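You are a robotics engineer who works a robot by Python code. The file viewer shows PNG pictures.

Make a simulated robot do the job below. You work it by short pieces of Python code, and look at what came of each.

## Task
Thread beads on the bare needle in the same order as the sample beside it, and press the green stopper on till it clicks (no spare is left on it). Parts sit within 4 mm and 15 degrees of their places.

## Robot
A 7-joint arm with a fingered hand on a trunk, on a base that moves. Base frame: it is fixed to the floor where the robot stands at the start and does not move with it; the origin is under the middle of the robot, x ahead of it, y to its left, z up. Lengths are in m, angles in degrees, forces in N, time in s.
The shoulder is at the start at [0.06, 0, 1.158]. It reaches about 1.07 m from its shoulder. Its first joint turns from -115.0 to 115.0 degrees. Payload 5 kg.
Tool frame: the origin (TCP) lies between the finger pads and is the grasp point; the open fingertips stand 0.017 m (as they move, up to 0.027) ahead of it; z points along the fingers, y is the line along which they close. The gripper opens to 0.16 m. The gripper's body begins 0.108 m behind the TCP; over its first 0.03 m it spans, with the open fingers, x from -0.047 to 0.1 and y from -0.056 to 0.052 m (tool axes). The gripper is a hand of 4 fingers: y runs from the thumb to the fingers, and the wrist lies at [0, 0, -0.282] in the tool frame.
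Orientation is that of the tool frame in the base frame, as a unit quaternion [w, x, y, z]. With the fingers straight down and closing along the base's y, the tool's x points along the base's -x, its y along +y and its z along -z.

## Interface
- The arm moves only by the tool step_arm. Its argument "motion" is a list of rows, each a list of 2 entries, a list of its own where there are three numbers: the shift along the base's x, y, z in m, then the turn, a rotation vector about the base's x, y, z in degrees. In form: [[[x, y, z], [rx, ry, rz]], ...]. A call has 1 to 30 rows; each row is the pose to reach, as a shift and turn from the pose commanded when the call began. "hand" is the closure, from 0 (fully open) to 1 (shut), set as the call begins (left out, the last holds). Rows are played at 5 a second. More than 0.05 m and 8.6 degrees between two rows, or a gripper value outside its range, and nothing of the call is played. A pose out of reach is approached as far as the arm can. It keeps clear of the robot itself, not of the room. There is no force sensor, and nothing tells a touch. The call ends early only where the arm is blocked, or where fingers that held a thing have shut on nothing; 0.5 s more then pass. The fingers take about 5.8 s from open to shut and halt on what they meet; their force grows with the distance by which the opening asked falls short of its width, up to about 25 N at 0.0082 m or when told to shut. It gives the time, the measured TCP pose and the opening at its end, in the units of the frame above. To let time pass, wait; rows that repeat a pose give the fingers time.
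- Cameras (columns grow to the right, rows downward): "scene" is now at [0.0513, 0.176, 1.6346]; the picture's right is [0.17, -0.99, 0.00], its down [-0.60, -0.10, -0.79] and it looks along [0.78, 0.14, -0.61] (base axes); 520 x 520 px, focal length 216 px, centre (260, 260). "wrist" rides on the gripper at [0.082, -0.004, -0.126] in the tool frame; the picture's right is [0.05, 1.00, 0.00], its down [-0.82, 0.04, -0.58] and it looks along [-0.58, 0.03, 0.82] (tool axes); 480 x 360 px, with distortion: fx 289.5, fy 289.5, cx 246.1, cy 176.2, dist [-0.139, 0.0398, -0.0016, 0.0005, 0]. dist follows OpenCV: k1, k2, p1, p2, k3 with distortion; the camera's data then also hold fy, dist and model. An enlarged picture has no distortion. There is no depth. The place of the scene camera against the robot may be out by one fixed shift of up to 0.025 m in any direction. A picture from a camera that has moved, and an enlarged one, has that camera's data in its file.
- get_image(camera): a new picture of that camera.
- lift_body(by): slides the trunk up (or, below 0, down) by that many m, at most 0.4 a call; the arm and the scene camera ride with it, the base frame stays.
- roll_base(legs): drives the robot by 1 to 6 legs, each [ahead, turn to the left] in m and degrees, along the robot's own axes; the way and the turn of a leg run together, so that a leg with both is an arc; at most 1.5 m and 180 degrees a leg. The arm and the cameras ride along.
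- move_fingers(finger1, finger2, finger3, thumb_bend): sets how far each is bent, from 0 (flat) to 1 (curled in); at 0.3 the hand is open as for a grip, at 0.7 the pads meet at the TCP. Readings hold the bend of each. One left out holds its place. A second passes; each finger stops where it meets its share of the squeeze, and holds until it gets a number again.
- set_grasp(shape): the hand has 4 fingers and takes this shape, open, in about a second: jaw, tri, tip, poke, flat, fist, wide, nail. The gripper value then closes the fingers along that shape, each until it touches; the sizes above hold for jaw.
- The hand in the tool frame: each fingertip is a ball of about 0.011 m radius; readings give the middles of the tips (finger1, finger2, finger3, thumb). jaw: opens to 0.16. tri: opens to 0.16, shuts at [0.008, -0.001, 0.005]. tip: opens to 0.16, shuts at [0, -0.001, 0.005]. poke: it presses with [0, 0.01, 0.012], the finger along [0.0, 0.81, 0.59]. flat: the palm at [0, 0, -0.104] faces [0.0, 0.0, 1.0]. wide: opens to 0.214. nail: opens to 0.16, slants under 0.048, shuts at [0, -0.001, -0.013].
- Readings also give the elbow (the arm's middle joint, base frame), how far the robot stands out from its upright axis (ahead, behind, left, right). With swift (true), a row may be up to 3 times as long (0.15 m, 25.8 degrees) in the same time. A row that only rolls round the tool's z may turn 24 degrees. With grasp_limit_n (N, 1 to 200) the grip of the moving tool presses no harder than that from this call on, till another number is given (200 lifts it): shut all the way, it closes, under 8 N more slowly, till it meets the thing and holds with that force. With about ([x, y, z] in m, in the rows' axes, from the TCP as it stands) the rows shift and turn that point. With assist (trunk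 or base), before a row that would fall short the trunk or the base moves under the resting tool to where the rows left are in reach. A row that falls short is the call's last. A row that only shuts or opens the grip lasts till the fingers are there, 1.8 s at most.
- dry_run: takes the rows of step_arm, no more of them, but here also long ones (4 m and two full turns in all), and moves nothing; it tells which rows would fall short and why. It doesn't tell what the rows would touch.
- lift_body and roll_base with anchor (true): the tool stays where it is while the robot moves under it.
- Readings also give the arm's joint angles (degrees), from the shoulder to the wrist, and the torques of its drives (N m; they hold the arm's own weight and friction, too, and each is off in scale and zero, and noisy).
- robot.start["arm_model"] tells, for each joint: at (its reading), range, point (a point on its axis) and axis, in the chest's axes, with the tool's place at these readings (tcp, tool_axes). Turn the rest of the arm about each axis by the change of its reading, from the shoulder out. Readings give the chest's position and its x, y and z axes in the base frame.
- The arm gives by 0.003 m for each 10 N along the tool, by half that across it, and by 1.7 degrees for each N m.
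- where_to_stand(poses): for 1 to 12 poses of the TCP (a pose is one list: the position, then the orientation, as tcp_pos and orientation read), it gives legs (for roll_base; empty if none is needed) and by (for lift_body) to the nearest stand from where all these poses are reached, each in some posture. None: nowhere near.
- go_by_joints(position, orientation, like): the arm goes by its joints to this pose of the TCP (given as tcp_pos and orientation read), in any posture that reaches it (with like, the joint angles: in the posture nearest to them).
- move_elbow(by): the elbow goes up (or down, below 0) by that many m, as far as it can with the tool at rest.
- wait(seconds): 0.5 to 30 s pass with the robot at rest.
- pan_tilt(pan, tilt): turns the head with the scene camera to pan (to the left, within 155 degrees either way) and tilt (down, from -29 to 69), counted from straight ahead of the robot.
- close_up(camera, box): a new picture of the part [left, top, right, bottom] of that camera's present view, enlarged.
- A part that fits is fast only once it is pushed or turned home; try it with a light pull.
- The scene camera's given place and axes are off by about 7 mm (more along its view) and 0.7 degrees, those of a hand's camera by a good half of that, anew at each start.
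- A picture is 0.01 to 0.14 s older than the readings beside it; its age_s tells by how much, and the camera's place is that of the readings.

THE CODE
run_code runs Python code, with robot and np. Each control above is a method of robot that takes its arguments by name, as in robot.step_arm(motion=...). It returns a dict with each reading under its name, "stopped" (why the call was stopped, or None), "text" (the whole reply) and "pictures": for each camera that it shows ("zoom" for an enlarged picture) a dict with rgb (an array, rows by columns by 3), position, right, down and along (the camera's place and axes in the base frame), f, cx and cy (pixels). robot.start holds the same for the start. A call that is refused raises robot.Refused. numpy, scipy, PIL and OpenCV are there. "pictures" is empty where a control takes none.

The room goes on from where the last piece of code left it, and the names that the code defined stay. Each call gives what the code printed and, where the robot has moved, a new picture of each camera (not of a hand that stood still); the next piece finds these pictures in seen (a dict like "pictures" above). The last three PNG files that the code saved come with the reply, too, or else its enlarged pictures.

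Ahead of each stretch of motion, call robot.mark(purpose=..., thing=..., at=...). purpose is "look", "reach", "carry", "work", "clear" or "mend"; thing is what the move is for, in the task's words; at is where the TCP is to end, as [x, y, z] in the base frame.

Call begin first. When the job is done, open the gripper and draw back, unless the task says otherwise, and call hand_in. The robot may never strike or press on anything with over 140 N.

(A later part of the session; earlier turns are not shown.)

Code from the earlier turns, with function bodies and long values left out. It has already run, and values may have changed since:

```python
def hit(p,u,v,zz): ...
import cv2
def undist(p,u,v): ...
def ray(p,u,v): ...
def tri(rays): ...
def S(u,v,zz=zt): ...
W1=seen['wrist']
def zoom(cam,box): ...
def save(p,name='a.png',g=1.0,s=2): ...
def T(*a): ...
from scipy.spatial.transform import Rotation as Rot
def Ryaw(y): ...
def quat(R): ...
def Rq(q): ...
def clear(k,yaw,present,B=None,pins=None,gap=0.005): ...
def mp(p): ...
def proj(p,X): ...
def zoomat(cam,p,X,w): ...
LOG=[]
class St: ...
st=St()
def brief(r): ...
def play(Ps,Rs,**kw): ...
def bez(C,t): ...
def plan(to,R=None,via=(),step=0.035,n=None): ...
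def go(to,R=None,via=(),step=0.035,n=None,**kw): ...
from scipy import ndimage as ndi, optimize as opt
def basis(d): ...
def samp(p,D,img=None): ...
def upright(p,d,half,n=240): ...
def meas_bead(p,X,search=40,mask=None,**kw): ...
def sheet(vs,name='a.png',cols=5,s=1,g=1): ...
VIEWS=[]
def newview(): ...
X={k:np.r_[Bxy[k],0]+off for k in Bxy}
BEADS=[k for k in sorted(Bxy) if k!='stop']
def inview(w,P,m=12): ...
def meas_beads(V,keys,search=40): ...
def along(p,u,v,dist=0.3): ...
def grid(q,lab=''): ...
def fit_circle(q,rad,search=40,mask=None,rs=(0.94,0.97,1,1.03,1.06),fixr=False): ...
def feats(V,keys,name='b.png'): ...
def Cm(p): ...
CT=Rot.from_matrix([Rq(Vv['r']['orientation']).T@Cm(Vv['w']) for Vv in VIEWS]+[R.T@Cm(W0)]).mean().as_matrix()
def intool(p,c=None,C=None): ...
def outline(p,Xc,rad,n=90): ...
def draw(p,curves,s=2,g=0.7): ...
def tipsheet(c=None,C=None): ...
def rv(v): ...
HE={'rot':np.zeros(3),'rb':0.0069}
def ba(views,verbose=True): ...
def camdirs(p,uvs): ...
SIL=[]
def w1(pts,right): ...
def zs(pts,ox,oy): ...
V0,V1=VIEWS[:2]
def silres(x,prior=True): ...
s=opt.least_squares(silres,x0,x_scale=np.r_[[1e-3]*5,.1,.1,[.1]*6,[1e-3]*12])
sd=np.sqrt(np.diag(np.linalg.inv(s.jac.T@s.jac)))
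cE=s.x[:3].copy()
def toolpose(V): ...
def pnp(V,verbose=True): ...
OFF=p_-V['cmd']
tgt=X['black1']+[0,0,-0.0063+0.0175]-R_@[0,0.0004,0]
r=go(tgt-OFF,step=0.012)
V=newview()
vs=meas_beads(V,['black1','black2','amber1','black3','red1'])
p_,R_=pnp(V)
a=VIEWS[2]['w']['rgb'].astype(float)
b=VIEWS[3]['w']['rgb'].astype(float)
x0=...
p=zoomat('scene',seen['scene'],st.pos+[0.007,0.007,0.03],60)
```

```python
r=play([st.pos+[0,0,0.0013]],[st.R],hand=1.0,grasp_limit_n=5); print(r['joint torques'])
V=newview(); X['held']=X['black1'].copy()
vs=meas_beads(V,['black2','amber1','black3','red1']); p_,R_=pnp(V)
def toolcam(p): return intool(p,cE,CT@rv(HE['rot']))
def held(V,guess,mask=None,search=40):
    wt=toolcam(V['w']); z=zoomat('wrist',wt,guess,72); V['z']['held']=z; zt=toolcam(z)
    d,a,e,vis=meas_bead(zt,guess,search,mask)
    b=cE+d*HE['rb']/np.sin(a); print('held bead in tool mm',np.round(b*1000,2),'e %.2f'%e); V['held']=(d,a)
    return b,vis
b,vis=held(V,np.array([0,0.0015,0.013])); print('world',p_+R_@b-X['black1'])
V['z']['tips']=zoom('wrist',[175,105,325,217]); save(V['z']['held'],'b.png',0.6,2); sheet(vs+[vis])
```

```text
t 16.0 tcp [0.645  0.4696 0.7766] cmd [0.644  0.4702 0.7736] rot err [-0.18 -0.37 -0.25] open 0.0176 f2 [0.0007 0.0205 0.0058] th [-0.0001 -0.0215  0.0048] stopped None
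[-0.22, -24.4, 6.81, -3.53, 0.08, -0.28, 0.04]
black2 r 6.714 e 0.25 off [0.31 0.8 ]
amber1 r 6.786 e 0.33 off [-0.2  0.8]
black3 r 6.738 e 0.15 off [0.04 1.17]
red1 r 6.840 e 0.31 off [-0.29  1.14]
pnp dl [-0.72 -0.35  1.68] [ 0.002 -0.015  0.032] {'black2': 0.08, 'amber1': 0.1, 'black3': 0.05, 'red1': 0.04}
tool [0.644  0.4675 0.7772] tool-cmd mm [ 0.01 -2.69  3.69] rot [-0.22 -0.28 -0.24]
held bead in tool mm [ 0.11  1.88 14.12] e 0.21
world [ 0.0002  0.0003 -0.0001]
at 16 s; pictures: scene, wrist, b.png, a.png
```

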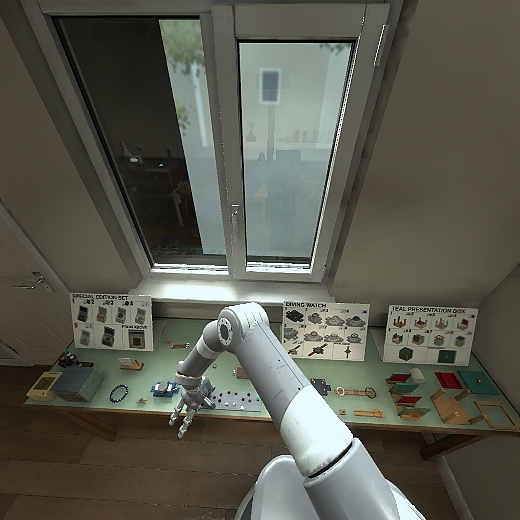

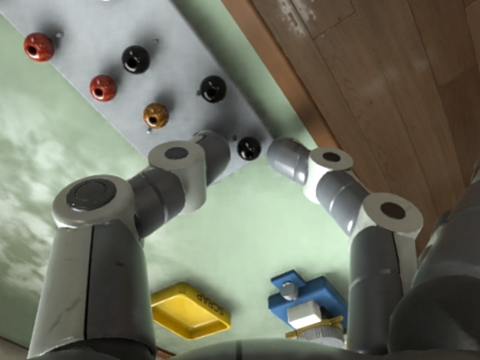

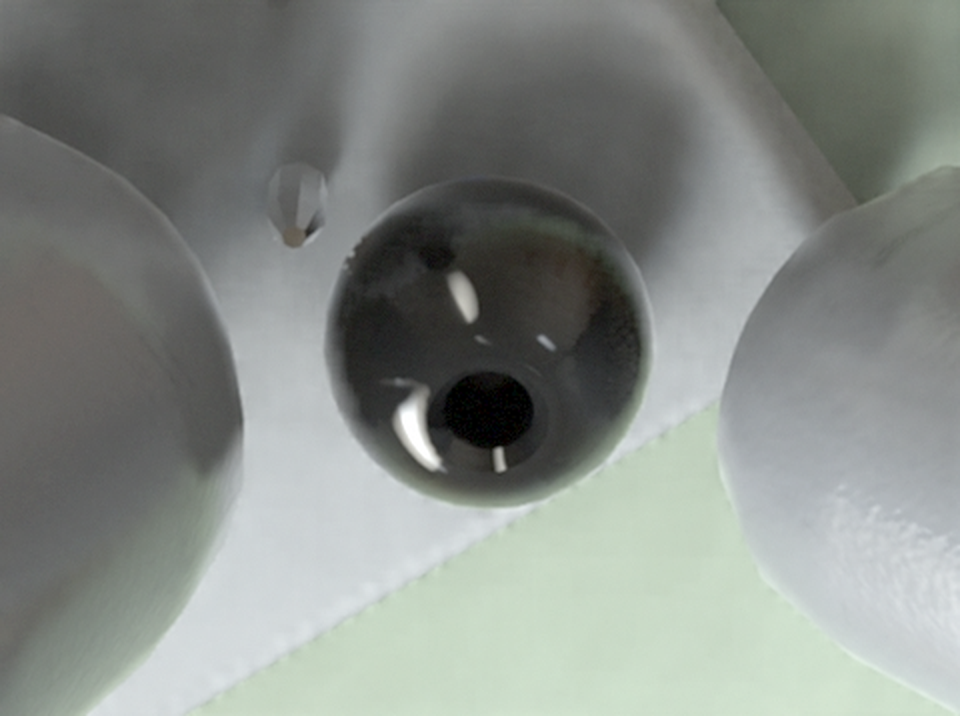

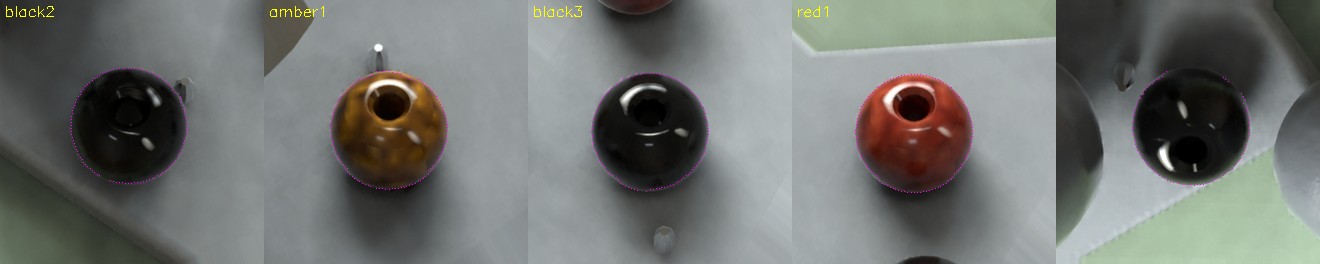

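```python
d=X['black1']+[0,0,0.0112]-R_@[0,0.001,0]-p_; print(d)
r=play([st.pos+d*0.7,st.pos+d],[st.R]*2,hand=0.875); print(r['joint torques'])
V=newview()
vs=meas_beads(V,['black2','amber1','black3','red1']); p_,R_=pnp(V)
b,vis=held(V,np.array([0,0.001,0.012])); print('world',p_+R_@b-X['black1'])
V['z']['tips']=zoom('wrist',[175,105,325,217]); save(V['z']['tips'],'b.png',0.6,2)
```

```text
[-0.0009  0.     -0.0028]
t 16.9 tcp [0.6445 0.4699 0.7761] cmd [0.643  0.4702 0.7708] rot err [-0.13 -0.47 -0.25] open 0.0221 f2 [0.0003 0.0205 0.0055] th [-0.0002 -0.021   0.003 ] stopped None
[0.09, -22.97, 4.96, -4.02, -0.09, -0.18, 0.05]
black2 r 6.770 e 0.26 off [-1.4   2.39]
amber1 r 6.860 e 0.38 off [-1.61  2.47]
black3 r 6.816 e 0.15 off [-1.42  2.59]
red1 r 6.924 e 0.31 off [-1.57  2.62]
pnp dl [ 1.15 -1.69  0.68] [-0.008 -0.027 -0.011] {'black2': 0.03, 'amber1': 0.07, 'black3': 0.04, 'red1': 0.02}
tool [0.6428 0.4684 0.776 ] tool-cmd mm [-0.23 -1.84  5.18] rot [-0.21 -0.43 -0.21]
held bead in tool mm [ 0.31  0.49 12.98] e 0.27
world [ 0.0001  0.0003 -0.0003]
at 17 s; pictures: scene, wrist, b.png
```

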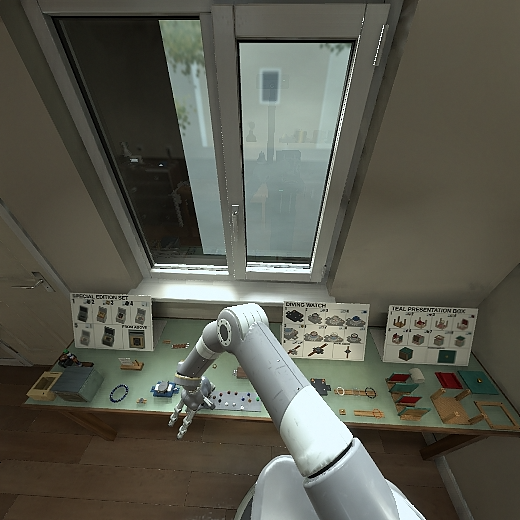

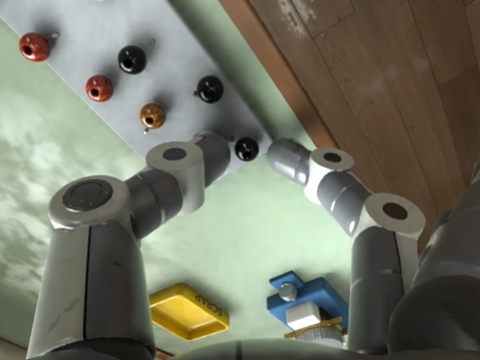

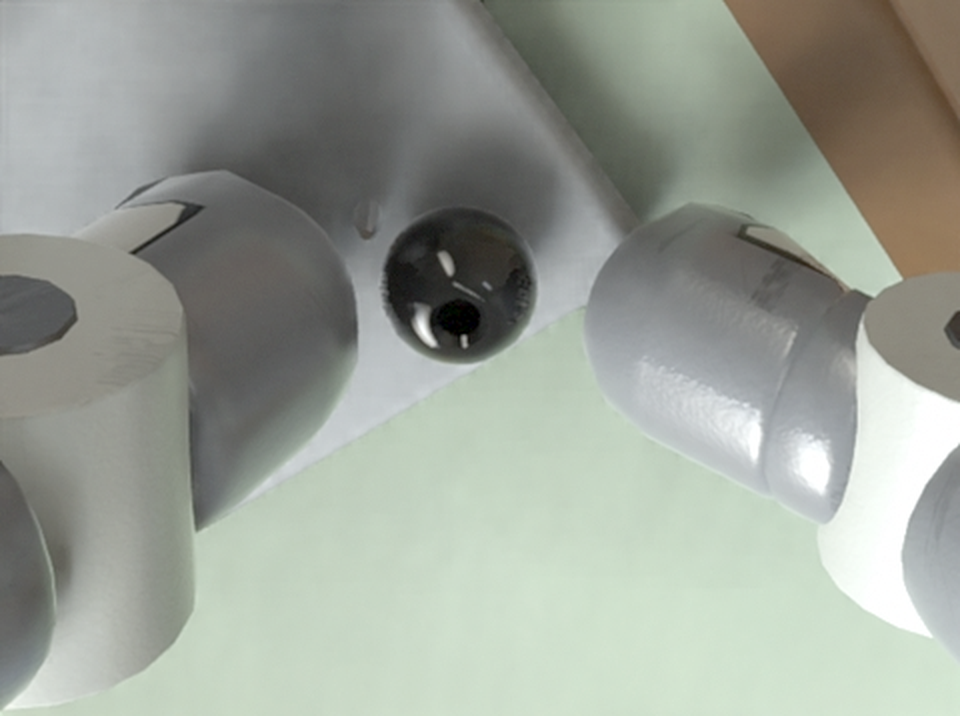

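```python
P1=np.array([0.6432,0.4702,0.7742])
r=play([P1]*6,[st.R]*6,hand=1.0,grasp_limit_n=5); print(r['joint torques'])
V=newview()
vs=meas_beads(V,['black2','amber1','black3','red1']); p_,R_=pnp(V)
b,vis=held(V,np.array([0,0.001,0.013])); print('world',p_+R_@b-X['black1'])
V['z']['tips']=zoom('wrist',[175,105,325,217]); save(np.hstack([V['z']['tips']['rgb'][:356],V['z']['held']['rgb'][:356]]),'b.png',0.6,1.6)
```

```text
t 18.6 tcp [0.6439 0.4709 0.7753] cmd [0.6432 0.4702 0.7742] rot err [-0.04 -0.16 -0.25] open 0.0105 f2 [-0.0008  0.0197  0.0058] th [ 0.0004 -0.0123  0.0028] stopped None
[1.29, -25.64, 5.69, -4.62, -0.02, 0.24, 0.04]
black2 r 6.740 e 0.20 off [0.08 1.44]
amber1 r 6.819 e 0.34 off [-0.22  1.46]
black3 r 6.775 e 0.14 off [-0.01  1.68]
red1 r 6.876 e 0.34 off [-0.24  1.67]
pnp dl [-0.34 -0.81  0.99] [-0.003 -0.014  0.014] {'black2': 0.05, 'amber1': 0.08, 'black3': 0.06, 'red1': 0.03}
tool [0.6435 0.4686 0.7769] tool-cmd mm [ 0.29 -1.62  2.73] rot [-0.09 -0.17 -0.16]
held bead in tool mm [ 1.55  5.25 13.56] e 3.00
world [-0.004   0.0018  0.0001]
at 19 s; pictures: scene, wrist, b.png
```

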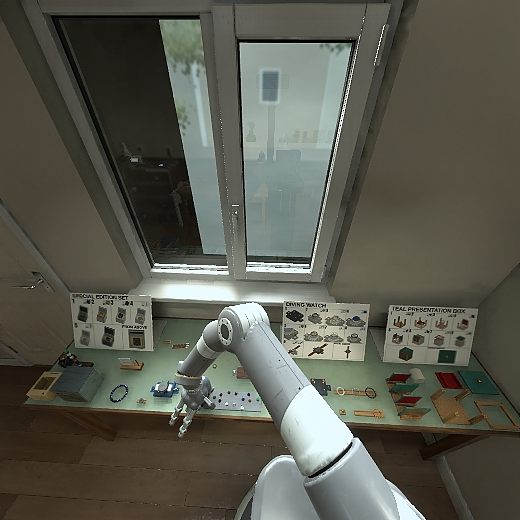

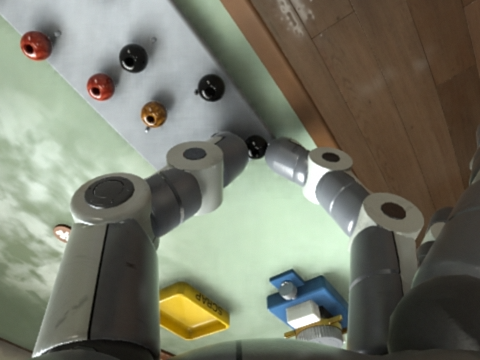

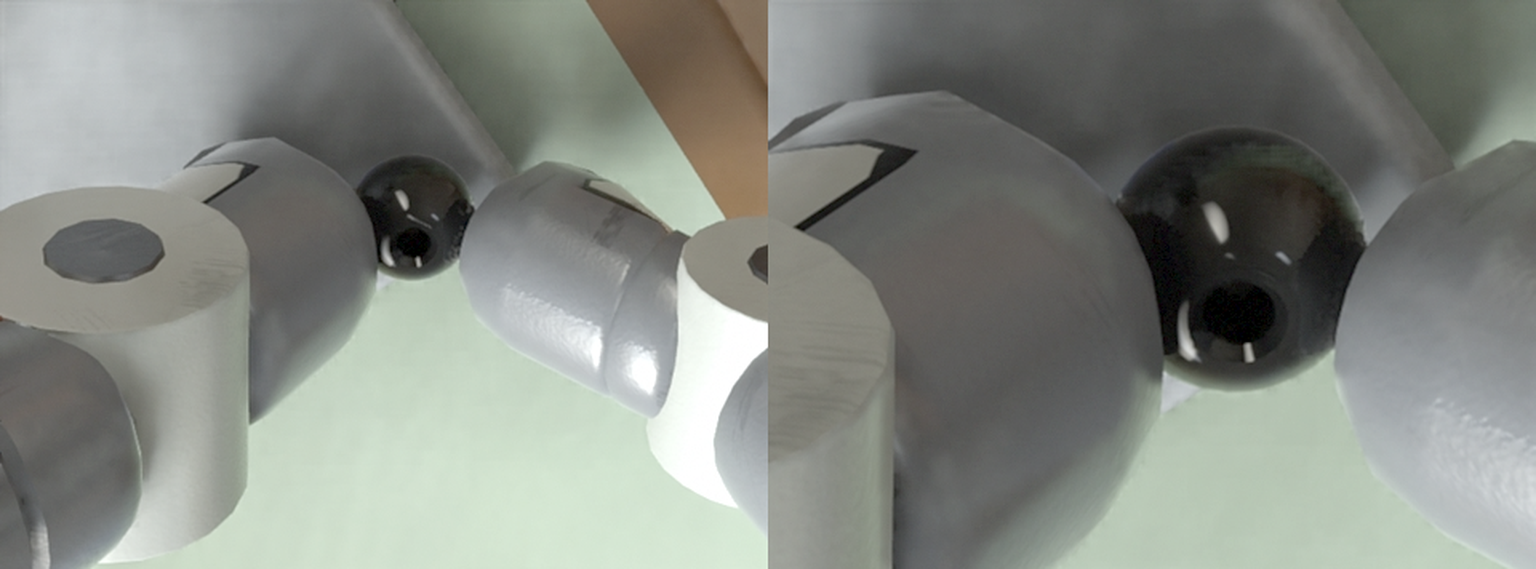

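```python
robot.mark(purpose='carry',thing='black bead',at=[0.804,0.324,0.92])
r=play([st.pos+[0,0,0.001],st.pos+[0,0,0.002],st.pos+[0,0,0.0035]],[st.R]*3); print(r['joint torques'])
V=newview()
vs=meas_beads(V,['black2','amber1','black3','red1']); p_,R_=pnp(V)
MASK=lambda th:((th>65)&(th<115))|((th>215)&(th<325))
b,vis=held(V,np.array([0.001,0.004,0.013]),MASK); print('world',p_+R_@b-X['black1'])
V['z']['tips']=zoom('wrist',[175,105,325,217]); save(np.hstack([V['z']['tips']['rgb'][:356],V['z']['held']['rgb'][:356]]),'b.png',0.6,1.6)
```

```text
t 19.7 tcp [0.6429 0.4688 0.7789] cmd [0.6432 0.4702 0.7777] rot err [-0.04 -0.16 -0.25] open 0.0091 f2 [0.     0.017  0.0053] th [-0.0004 -0.0114  0.0026] stopped None
[-0.2, -26.61, 7.41, -4.51, 0.05, -0.14, 0.07]
black2 r 6.721 e 0.19 off [1.  1.5]
amber1 r 6.793 e 0.30 off [0.68 1.52]
black3 r 6.750 e 0.15 off [0.92 1.8 ]
red1 r 6.845 e 0.35 off [0.7 1.8]
pnp dl [-1.28 -0.9   1.1 ] [ 0.001  0.002 -0.001] {'black2': 0.03, 'amber1': 0.11, 'black3': 0.08, 'red1': 0.02}
tool [0.643  0.4669 0.7792] tool-cmd mm [-0.24 -3.35  1.55] rot [-0.2  -0.21 -0.17]
held bead in tool mm [-28.73   7.85  73.53] e 1.51
world [ 0.0087  0.0273 -0.0576]
at 20 s; pictures: scene, wrist, b.png
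```

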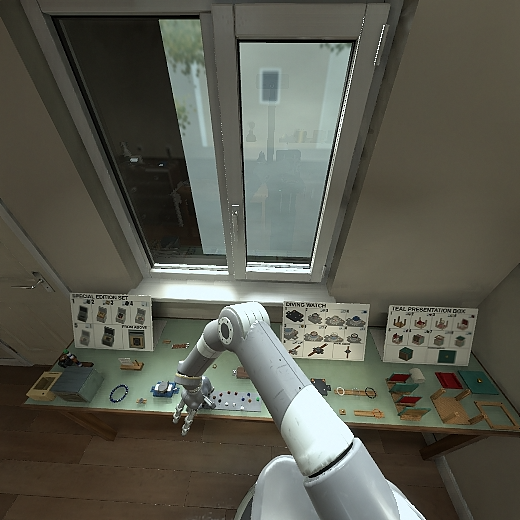

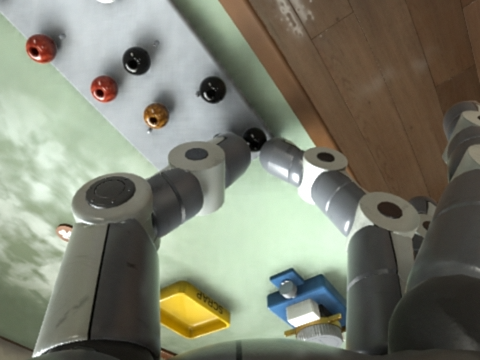

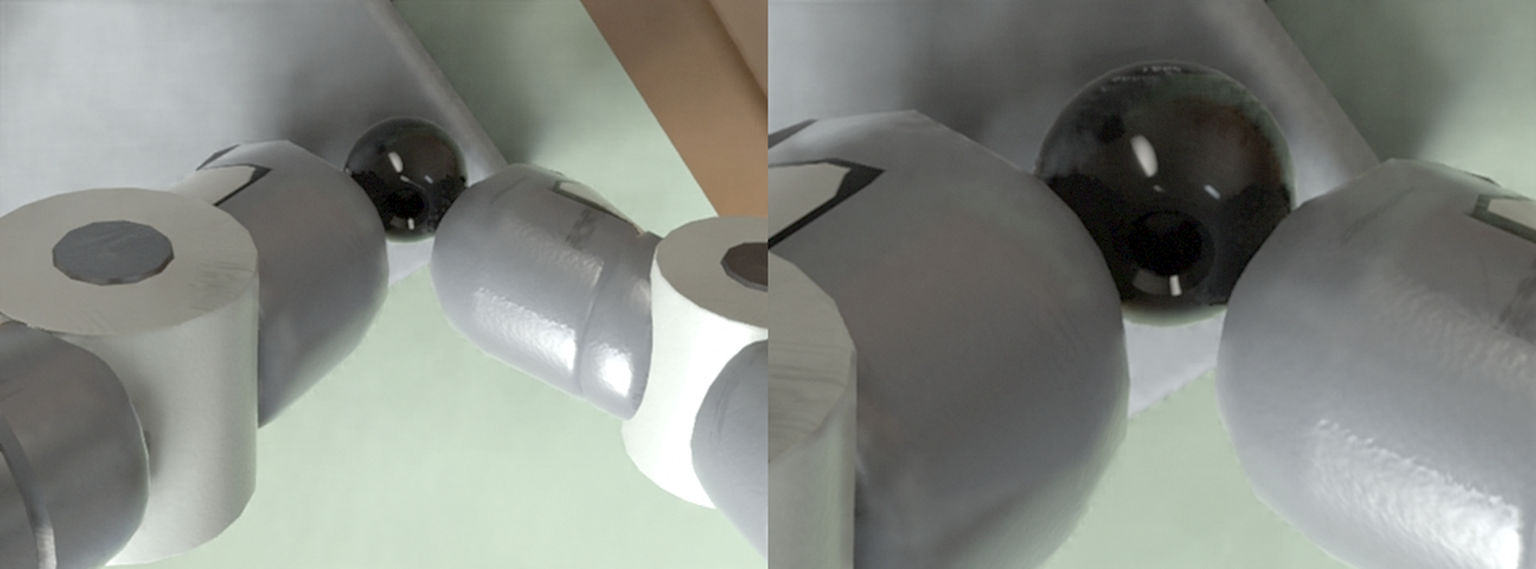

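```python
for c,R,rr,kw in LOG[-4:]: print(rr['t'],rr['bend'],rr['fingertips'])
MASK=lambda th:((th>80)&(th<100))|((th>200)&(th<340))
vs=[]
for Vv,g in zip(VIEWS[-4:],[[0,.002,.014],[0,.0005,.013],[.0015,.005,.0136],[.0045,.004,.016]]):
    p_,R_=toolpose(Vv); z=Vv['z']['held']; zw=intool(z,Vv['c'],Vv['C'])
    d,a,e,vis=meas_bead(zw,p_+R_@g,15,MASK); vs.append(vis)
    Q=Vv['c']+d*(0.7633-Vv['c'][2])/d[2]
    print('on plate',Q,'tool',np.round(R_.T@(Q-p_)*1000,2),'r',1000*np.sin(a)*np.linalg.norm(Q-Vv['c']),e)
z2=zoom('wrist',[175,105,325,217]); print(np.abs(z2['rgb'].astype(float)-V['z']['tips']['rgb']).mean())
def ortho(p,cx,cy,zz,half,n=600):
    g=((np.arange(n)+.5)/n*2-1)*half; Pw=np.stack([cx-g[:,None]+0*g[None],cy-g[None]+0*g[:,None],np.full((n,n),zz)],-1)
    return np.clip(samp(p,Pw-p['position']),0,255).astype(np.uint8)
def W(Vv,k): return intool(Vv['z'][k] if k else Vv['w'],Vv['c'],Vv['C'])
sheet([ortho(W(Vv,'tips'),0.642,0.468,0.757,0.025,500) for Vv in VIEWS[-3:]],'a.png',3,1,0.6); sheet(vs,'b.png',4,1.4,0.6)
```

```text
16.0 [0.01, 0.65, 0.02, 0.66] [[0.0299, 0.1243, -0.0146], [0.0007, 0.0205, 0.0058], [-0.0302, 0.1254, -0.0151], [-0.0001, -0.0215, 0.0048]]
16.9 [0.01, 0.65, 0.02, 0.64] [[0.0299, 0.1243, -0.0146], [0.0003, 0.0205, 0.0055], [-0.0302, 0.1254, -0.0151], [-0.0002, -0.021, 0.003]]
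18.6 [0.05, 0.65, 0.05, 0.7] [[0.0301, 0.121, -0.0117], [-0.0008, 0.0197, 0.0058], [-0.0303, 0.1206, -0.0109], [0.0004, -0.0123, 0.0028]]
19.7 [0.15, 0.67, 0.15, 0.71] [[0.0305, 0.1086, -0.0027], [0.0, 0.017, 0.0053], [-0.0294, 0.1095, -0.0035], [-0.0004, -0.0114, 0.0026]]
on plate [0.6423 0.4682 0.7633] tool [ 0.21  1.87 13.94] r 6.837879608800746 1.742386545186239
on plate [0.6423 0.4682 0.7633] tool [ 0.47  0.43 12.65] r 6.811932202880446 3.0
on plate [0.6382 0.4699 0.7633] tool [ 1.51  5.23 13.61] r 6.831196425823263 3.0
on plate [0.6367 0.4648 0.7633] tool [ 4.85  4.44 15.93] r 6.799097681937809 3.0
2.3891623991309747
at 20 s; pictures: a.png, b.png
```

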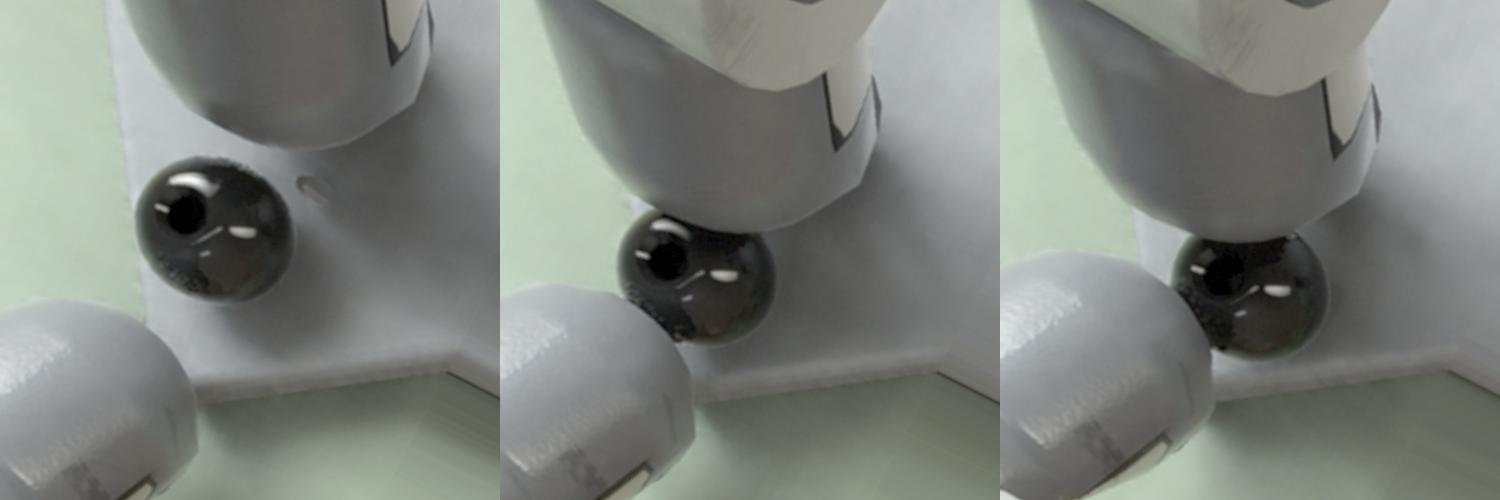

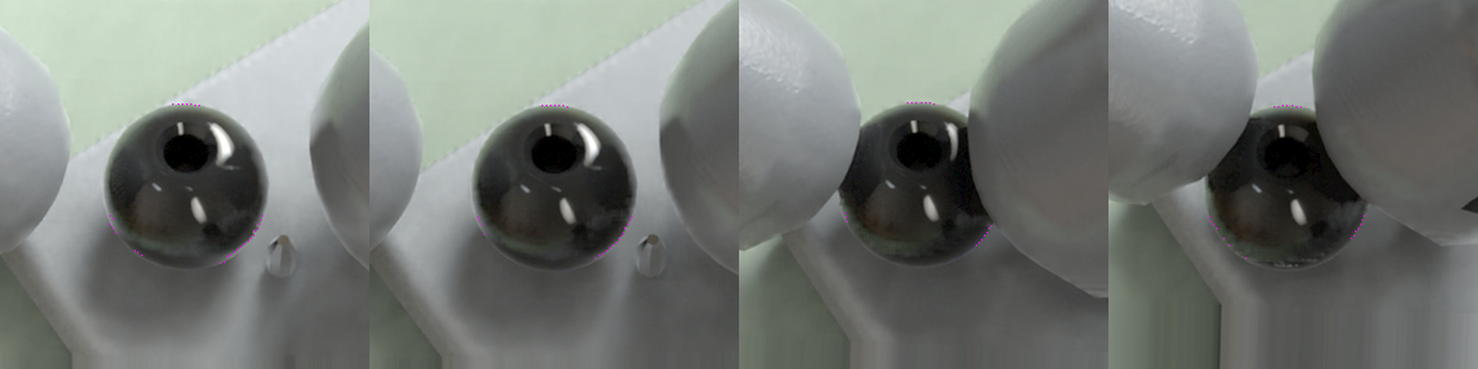

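```python
SILall=list(SIL)
for nm,ix in {'spacing':[1,2,3,5,7],'travel':[0,2,4,5,6,7],'97/25':[4,5,6,7]}.items():
    SIL[:]=[SILall[i] for i in ix]
    x0=np.r_[0.082,-0.004,-0.125,0.0105,0.0125,1,2.3,np.radians([0,0,25,30,45,50]),np.zeros(12)]
    s=opt.least_squares(silres,x0,x_scale=np.r_[[1e-3]*5,.1,.1,[.1]*6,[1e-3]*12]); sd=np.sqrt(np.diag(np.linalg.pinv(s.jac.T@s.jac)))
    print(nm,s.x[:5]*1000,sd[:5]*1000,s.x[5:7],np.degrees(s.x[7:13]),s.cost)
SIL[:]=SILall
Sc=robot.get_image(camera='scene')['pictures']['scene']
D1=zoomat('scene',Sc,[0.67,0.44,0.79],40); save(D1,'a.png',0.7,2.5)
D2=zoomat('scene',Sc,[0.69,0.32,0.78],40)
V['z']['thubs']=zoom('wrist',[70,120,230,240]); V['z']['fhubs']=zoom('wrist',[280,125,440,245])
save(np.hstack([V['z']['thubs']['rgb'][:350],V['z']['fhubs']['rgb'][:350]]),'b.png',0.7,1.6)
```

```text
code32:6: RuntimeWarning: invalid value encountered in sqrt
  s=opt.least_squares(silres,x0,x_scale=np.r_[[1e-3]*5,.1,.1,[.1]*6,[1e-3]*12]); sd=np.sqrt(np.diag(np.linalg.pinv(s.jac.T@s.jac)))
spacing [   79.0689    -3.1388  -125.086      9.8339 -2896.5157] [0.3019 0.46   0.6285 0.0776    nan] [1.0209 3.0424] [ 0.      7.5809 25.     24.8961 45.     40.1952] 21.578274437099054
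travel [  79.8881   -3.4678 -126.3972    9.9416   12.1656] [0.2187 0.1587 0.5574 0.0691 0.1106] [1.0123 2.9363] [ 30.7513 -15.9241  38.9555  25.2102  30.3997  40.3006] 33.562378397813745
97/25 [  79.0171   -3.2555 -124.5036    9.8376   12.0283] [0.4791 0.1807 1.1215 0.0879 0.1336] [1.037  3.0933] [-0.     -0.     38.7936 25.0657 30.8241 40.6177] 24.908330598347593
at 20 s; pictures: a.png, b.png
```

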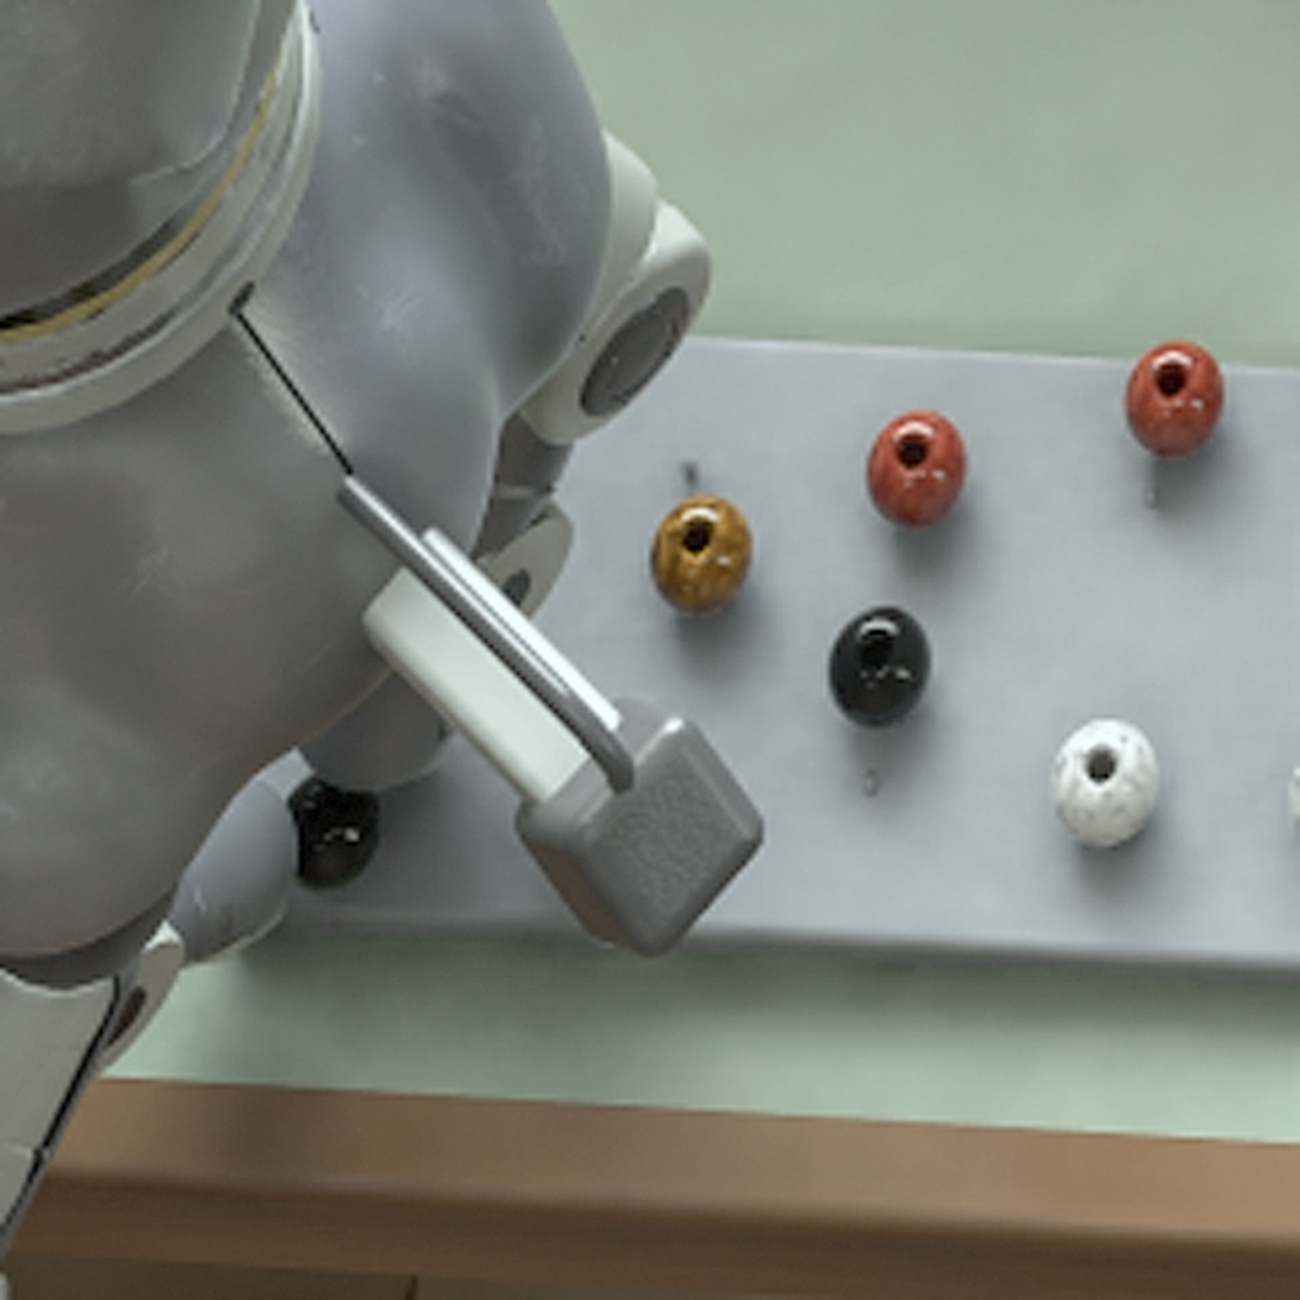

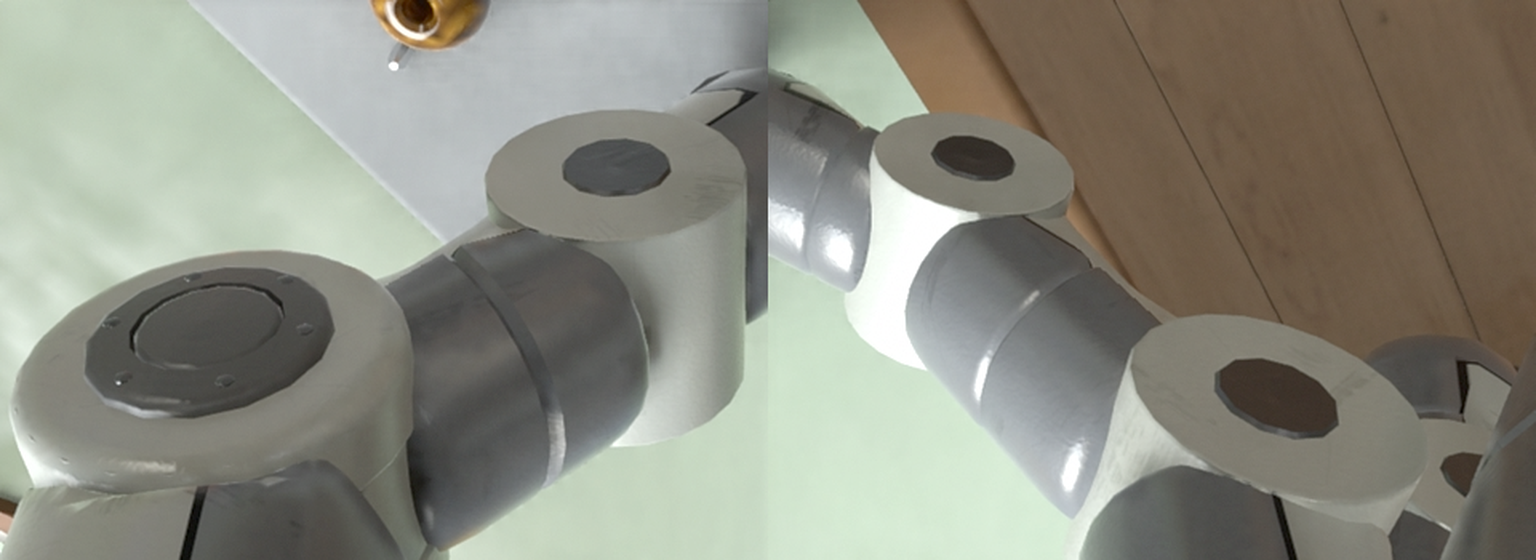

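```python
robot.mark(purpose='mend',thing='black bead',at=[0.637,0.465,0.80])
P0=st.pos.copy()
Ps=[P0]*3+[P0+[0,0,0.004],P0+[-0.001,0,0.014],P0+[-0.004,-0.002,0.026],np.array([0.6375,0.467,0.808])]
r=play(Ps,[st.R]*len(Ps),hand=0.8,grasp_limit_n=200)
V=newview(); X['black1']=np.array([0.6367,0.4648,0.7633])
vs=meas_beads(V,['black1','black2','amber1','black3','red1']); sheet(vs,g=0.7)
```

```text
t 22.2 tcp [0.6384 0.4658 0.8077] cmd [0.6375 0.467  0.808 ] rot err [-0.04 -0.16 -0.25] open 0.0311 f2 [0.0003 0.0266 0.0066] th [-0.0004 -0.0286  0.0039] stopped None
black1 r 6.807 e 0.19 off [-0.33  0.72]
black2 r 6.757 e 0.19 off [-0.58  1.48]
amber1 r 6.824 e 0.47 off [-0.93  1.52]
black3 r 6.778 e 0.14 off [-0.67  1.78]
red1 r 6.807 e 0.21 off [-0.81  1.81]
at 22 s; pictures: scene, wrist, a.png
```

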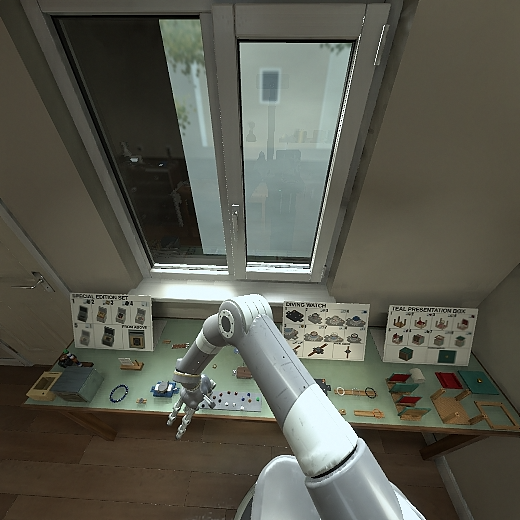

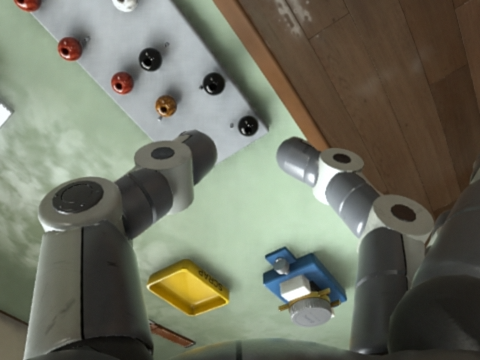

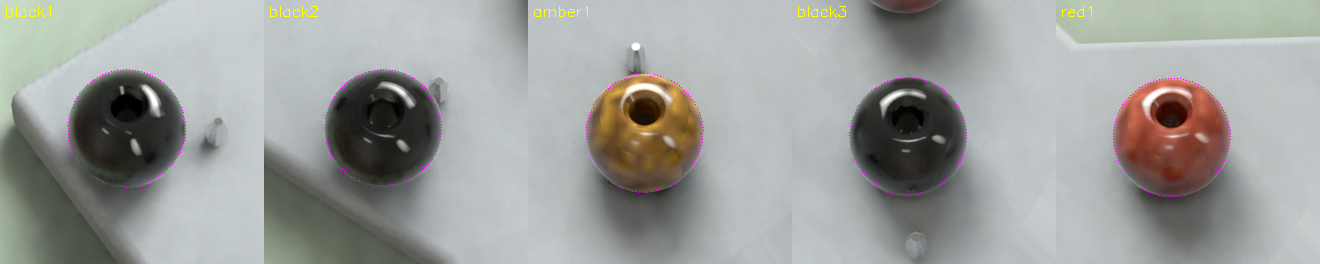

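```python
def relocate(V,k):
    d=V['obs'].pop(k); a=V['ang'].pop(k); pnp(V); d=V['C']@Cm(V['w']).T@d
    Q=V['c']+d*(ZB-V['c'][2])/d[2]; print(k,'now',Q,'moved mm',np.round((Q-X[k])*1000,2)); X[k]=Q; V['obs_'+k]=(d,a)
ZB=0.7633
for Vv in VIEWS[:4]:
    if 'black1' in Vv['obs']: Vv['obs']['black1_0']=Vv['obs'].pop('black1'); Vv['ang']['black1_0']=Vv['ang'].pop('black1')
X['black1_0']=np.array([0.6422,0.4681,0.7633]); BEADS.append('black1_0')
relocate(V,'black1')
r=robot.set_grasp(shape='nail'); print(r['fingertips'],r['bend'],r['t'])
r=play([st.pos]*3,[st.R]*3,hand=0.85); print(r['fingertips'],r['bend'])
```

```text
pnp dl [ 0.22 -0.75  1.26] [ 0.004 -0.014 -0.023] {'black2': 0.02, 'amber1': 0.14, 'black3': 0.05, 'red1': 0.05}
tool [0.6378 0.4628 0.8087] tool-cmd mm [ 0.27 -4.19  0.74] rot [-0.14 -0.16 -0.18]
black1 now [0.637  0.4642 0.7633] moved mm [ 0.32 -0.58  0.  ]
[[0.0302, 0.1252, -0.0144], [0.0003, 0.089, 0.0066], [-0.0297, 0.1248, -0.0148], [0.0, -0.0882, 0.006]] [0.02, 0.31, 0.02, 0.31] 23.1
t 26.6 tcp [0.6383 0.4658 0.8076] cmd [0.6375 0.467  0.808 ] rot err [-0.04 -0.16 -0.25] open 0.0235 f2 [ 0.0002  0.0221 -0.0118] th [ 0.     -0.0241 -0.013 ] stopped None
[[0.0302, 0.1252, -0.0144], [0.0002, 0.0221, -0.0118], [-0.0295, 0.1241, -0.0144], [0.0, -0.0241, -0.013]] [0.01, 0.7, 0.01, 0.54]
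at 27 s; pictures: scene, wrist
```

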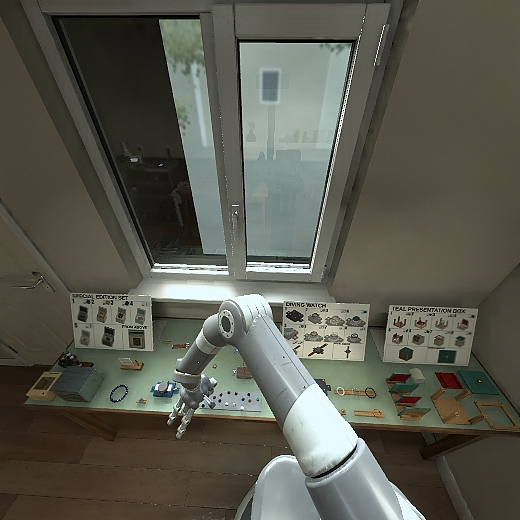

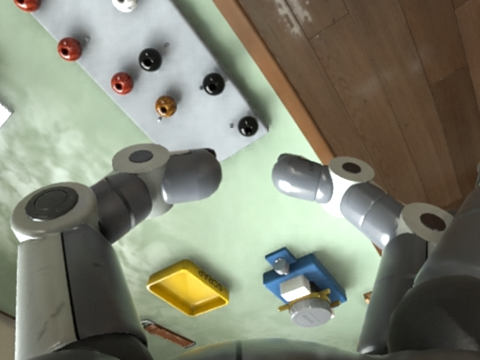

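```python
V=newview()
V['z']['th']=zoom('wrist',[100,125,240,230]); V['z']['f2']=zoom('wrist',[255,125,395,230])
V['z']['th2']=zoom('wrist',[160,140,240,200]); V['z']['f22']=zoom('wrist',[260,140,340,200])
sheet([V['z'][k]['rgb'][:354,:476] for k in ('th','f2','th2','f22')],'a.png',2,1.6,0.6)
Sc=robot.get_image(camera='scene')['pictures']['scene']
save(zoomat('scene',Sc,st.pos+[0,0,0.03],50),'b.png',0.7,2)
```

```text
at 27 s; pictures: a.png, b.png
```

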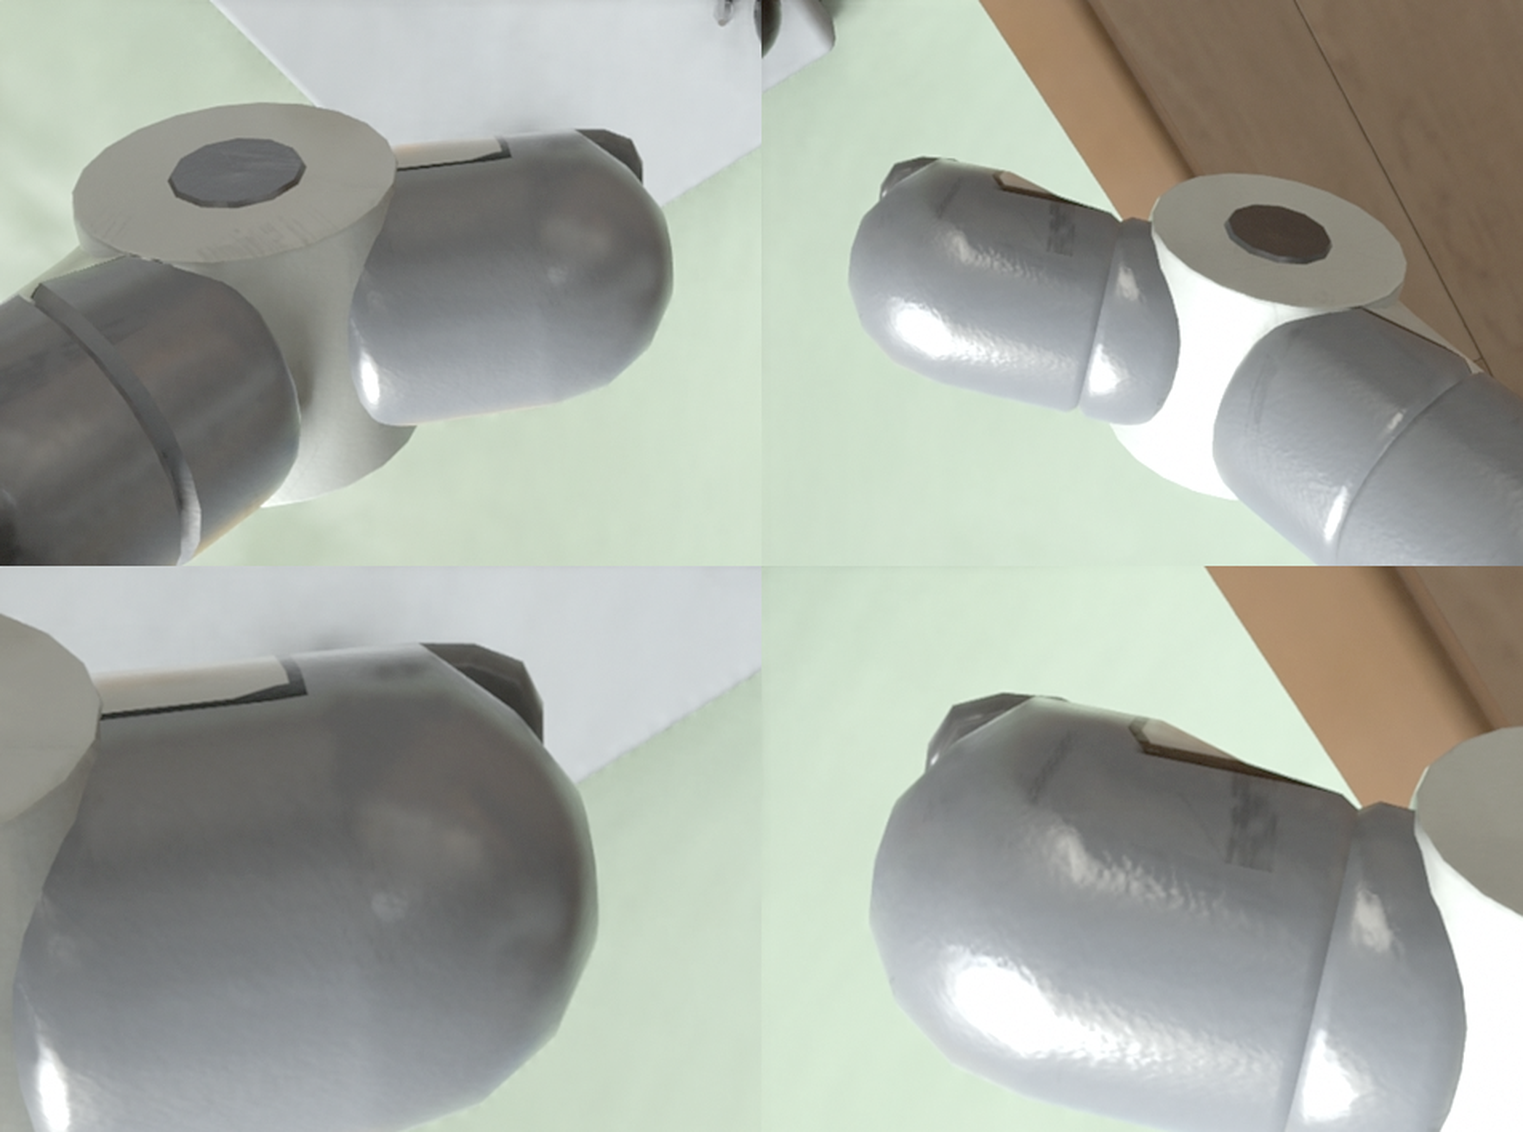

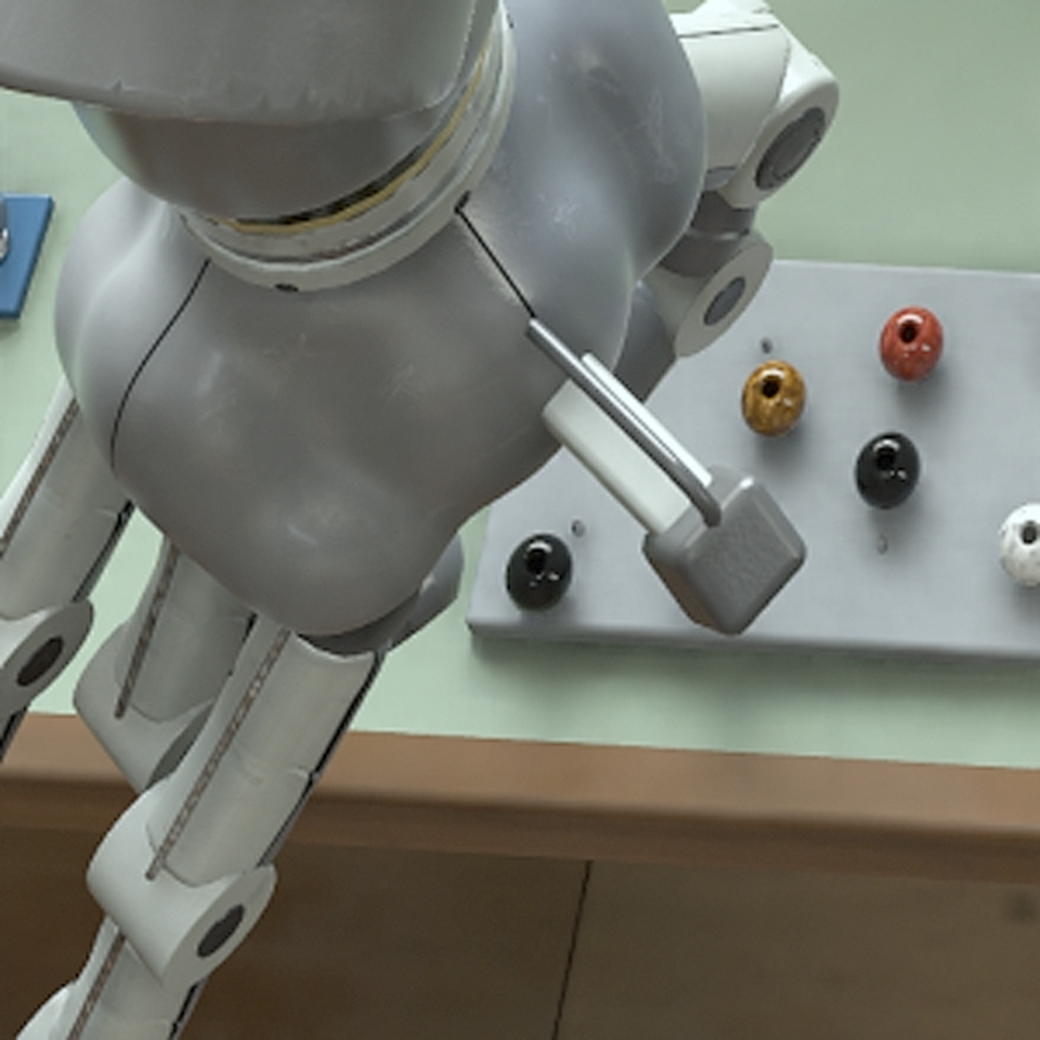

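```python
def onx(p,u,v,x):
    o,d=ray(toolcam(p),u,v); return o+d*(x-o[0])/d[0]
zt,zf=V['z']['th'],V['z']['f2']
for nm,z,ox,edges in (('th',zt,0,[[(400,147),(560,131)],[(410,424),(560,402)]]),('f2',zf,762,[[(985,171),(1105,213)],[(940,378),(1070,411)]])):
    E=[]
    for e in edges:
        a,b=[onx(z,(u-ox)/1.6,v/1.6,0) for u,v in e]; E.append((a,b)); print(nm,a*1000,b*1000,'slope',np.degrees(np.arctan((b[2]-a[2])/(b[1]-a[1]))))
    yc=-0.0241 if nm=='th' else 0.0221
    zz=[a[2]+(b[2]-a[2])*(yc-a[1])/(b[1]-a[1]) for a,b in E]
    an=[np.arctan2(cE[0],z_-cE[2]) for z_ in zz]; m=np.mean(an); print(' axis z',cE[2]+cE[0]/np.tan(m),'rad',np.sin(abs(an[0]-m))*cE[0]/np.sin(m))
for x in (0,0.002,0.004,0.006,0.008):
    print('x',x,'thumb nail',[np.round(onx(V['z']['th2'],u/1.6,(v-566)/1.6,x)[1:]*1000,1) for u,v in [(543,742),(542,705),(525,660),(475,644)]],
      'finger',[np.round(onx(V['z']['f22'],(u-762)/1.6,(v-566)/1.6,x)[1:]*1000,1) for u,v in [(926,770),(928,745),(952,709),(1000,693)]])
for x in (0.013,0.015,0.017):
    print('hubs',x,onx(zt,237/1.6,170/1.6,x)*1000,onx(zf,(1279-762)/1.6,231/1.6,x-0.002)*1000)
Vv=VIEWS[3]
for x in (0.004,0.006): print('tip-shape thumb nail',[np.round(onx(Vv['z']['tips'],u/2,v/2,x)[1:]*1000,1) for u,v in [(128,175),(108,180),(92,195)]], 'hub',onx(VIEWS[6]['z']['thubs'],616/1.6,164/1.6,x+0.01)*1000,onx(VIEWS[6]['z']['fhubs'],(974-768)/1.6,155/1.6,x+0.008)*1000)
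# pin heights, plate height
vs=[]
for Vv,k in ((VIEWS[0],'amber1'),(VIEWS[2],'amber1'),(VIEWS[3],'amber1'),(VIEWS[0],'black1'),(VIEWS[2],'black1'),(VIEWS[3],'black1')):
    z=W(Vv,k); Q=np.array([0.6873,0.4348,0.759]) if k=='amber1' else np.array([0.6474,0.4614,0.759])
    q=upright(z,Q-z['position'],0.005/np.linalg.norm(Q-z['position']),400); vs.append(q)
PQ=vs; sheet([grid(q) for q in vs],'a.png',3,1,0.7)
```

```text
th [  0.     -40.5132   8.1236] [  0.     -24.8758  12.7314] slope 16.41844757518876
th [  0.     -30.5562 -34.4596] [  0.     -19.1817 -31.0915] slope 16.49463391497291
 axis z -0.012800653654352484 rad 0.012822834246798646
f2 [ 0.     28.0159  8.8551] [ 0.     38.9961  1.6349] slope -33.327355676475065
f2 [  0.      19.1879 -25.7028] [  0.      29.5479 -29.4253] slope -19.764104626076225
 axis z -0.009252479036700553 rad 0.010962450414695546
x 0 thumb nail [array([-15.4,   2.9]), array([-15.8,   6.9]), array([-17.2,  11.8]), array([-20.3,  13.5])] finger [array([16.5,  2.4]), array([16.9,  5.1]), array([18.6,  9.2]), array([21.6, 11.2])]
x 0.002 thumb nail [array([-15.1,  -0.3]), array([-15.5,   3.5]), array([-16.9,   8.4]), array([-19.9,  10. ])] finger [array([16. , -0.8]), array([16.4,  1.8]), array([18.1,  5.8]), array([21. ,  7.8])]
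x 0.004 thumb nail [array([-14.8,  -3.6]), array([-15.2,   0.2]), array([-16.5,   4.9]), array([-19.4,   6.5])] finger [array([15.5, -4. ]), array([15.8, -1.5]), array([17.5,  2.4]), array([20.4,  4.4])]
x 0.006 thumb nail [array([-14.5,  -6.8]), array([-14.9,  -3.1]), array([-16.2,   1.5]), array([-19.,   3.])] finger [array([15. , -7.2]), array([15.3, -4.8]), array([17., -1.]), array([19.7,  0.9])]
x 0.008 thumb nail [array([-14.2, -10. ]), array([-14.6,  -6.5]), array([-15.8,  -2. ]), array([-18.6,  -0.5])] finger [array([ 14.5, -10.4]), array([14.8, -8. ]), array([16.4, -4.4]), array([19.1, -2.5])]
hubs 0.013 [ 13.     -46.7841 -18.5139] [ 11.      47.7094 -17.7171]
hubs 0.015 [ 15.     -45.4832 -21.7341] [ 13.      46.2201 -20.8666]
hubs 0.017 [ 17.     -44.1822 -24.9542] [ 15.      44.7307 -24.0161]
Traceback (most recent call last):
  File "code36", line 18, in <module>
    for x in (0.004,0.006): print('tip-shape thumb nail',[np.round(onx(Vv['z']['tips'],u/2,v/2,x)[1:]*1000,1) for u,v in [(128,175),(108,180),(92,195)]], 'hub',onx(VIEWS[6]['z']['thubs'],616/1.6,164/1.6,x+0.01)*1000,onx(VIEWS[6]['z']['fhubs'],(974-768)/1.6,155/1.6,x+0.008)*1000)
                                                                                                                                                                    ~~~~~~~~~~~~~^^^^^^^^^
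KeyError: 'thubs'
at 27 s; pictures: none, as the robot has not moved
```

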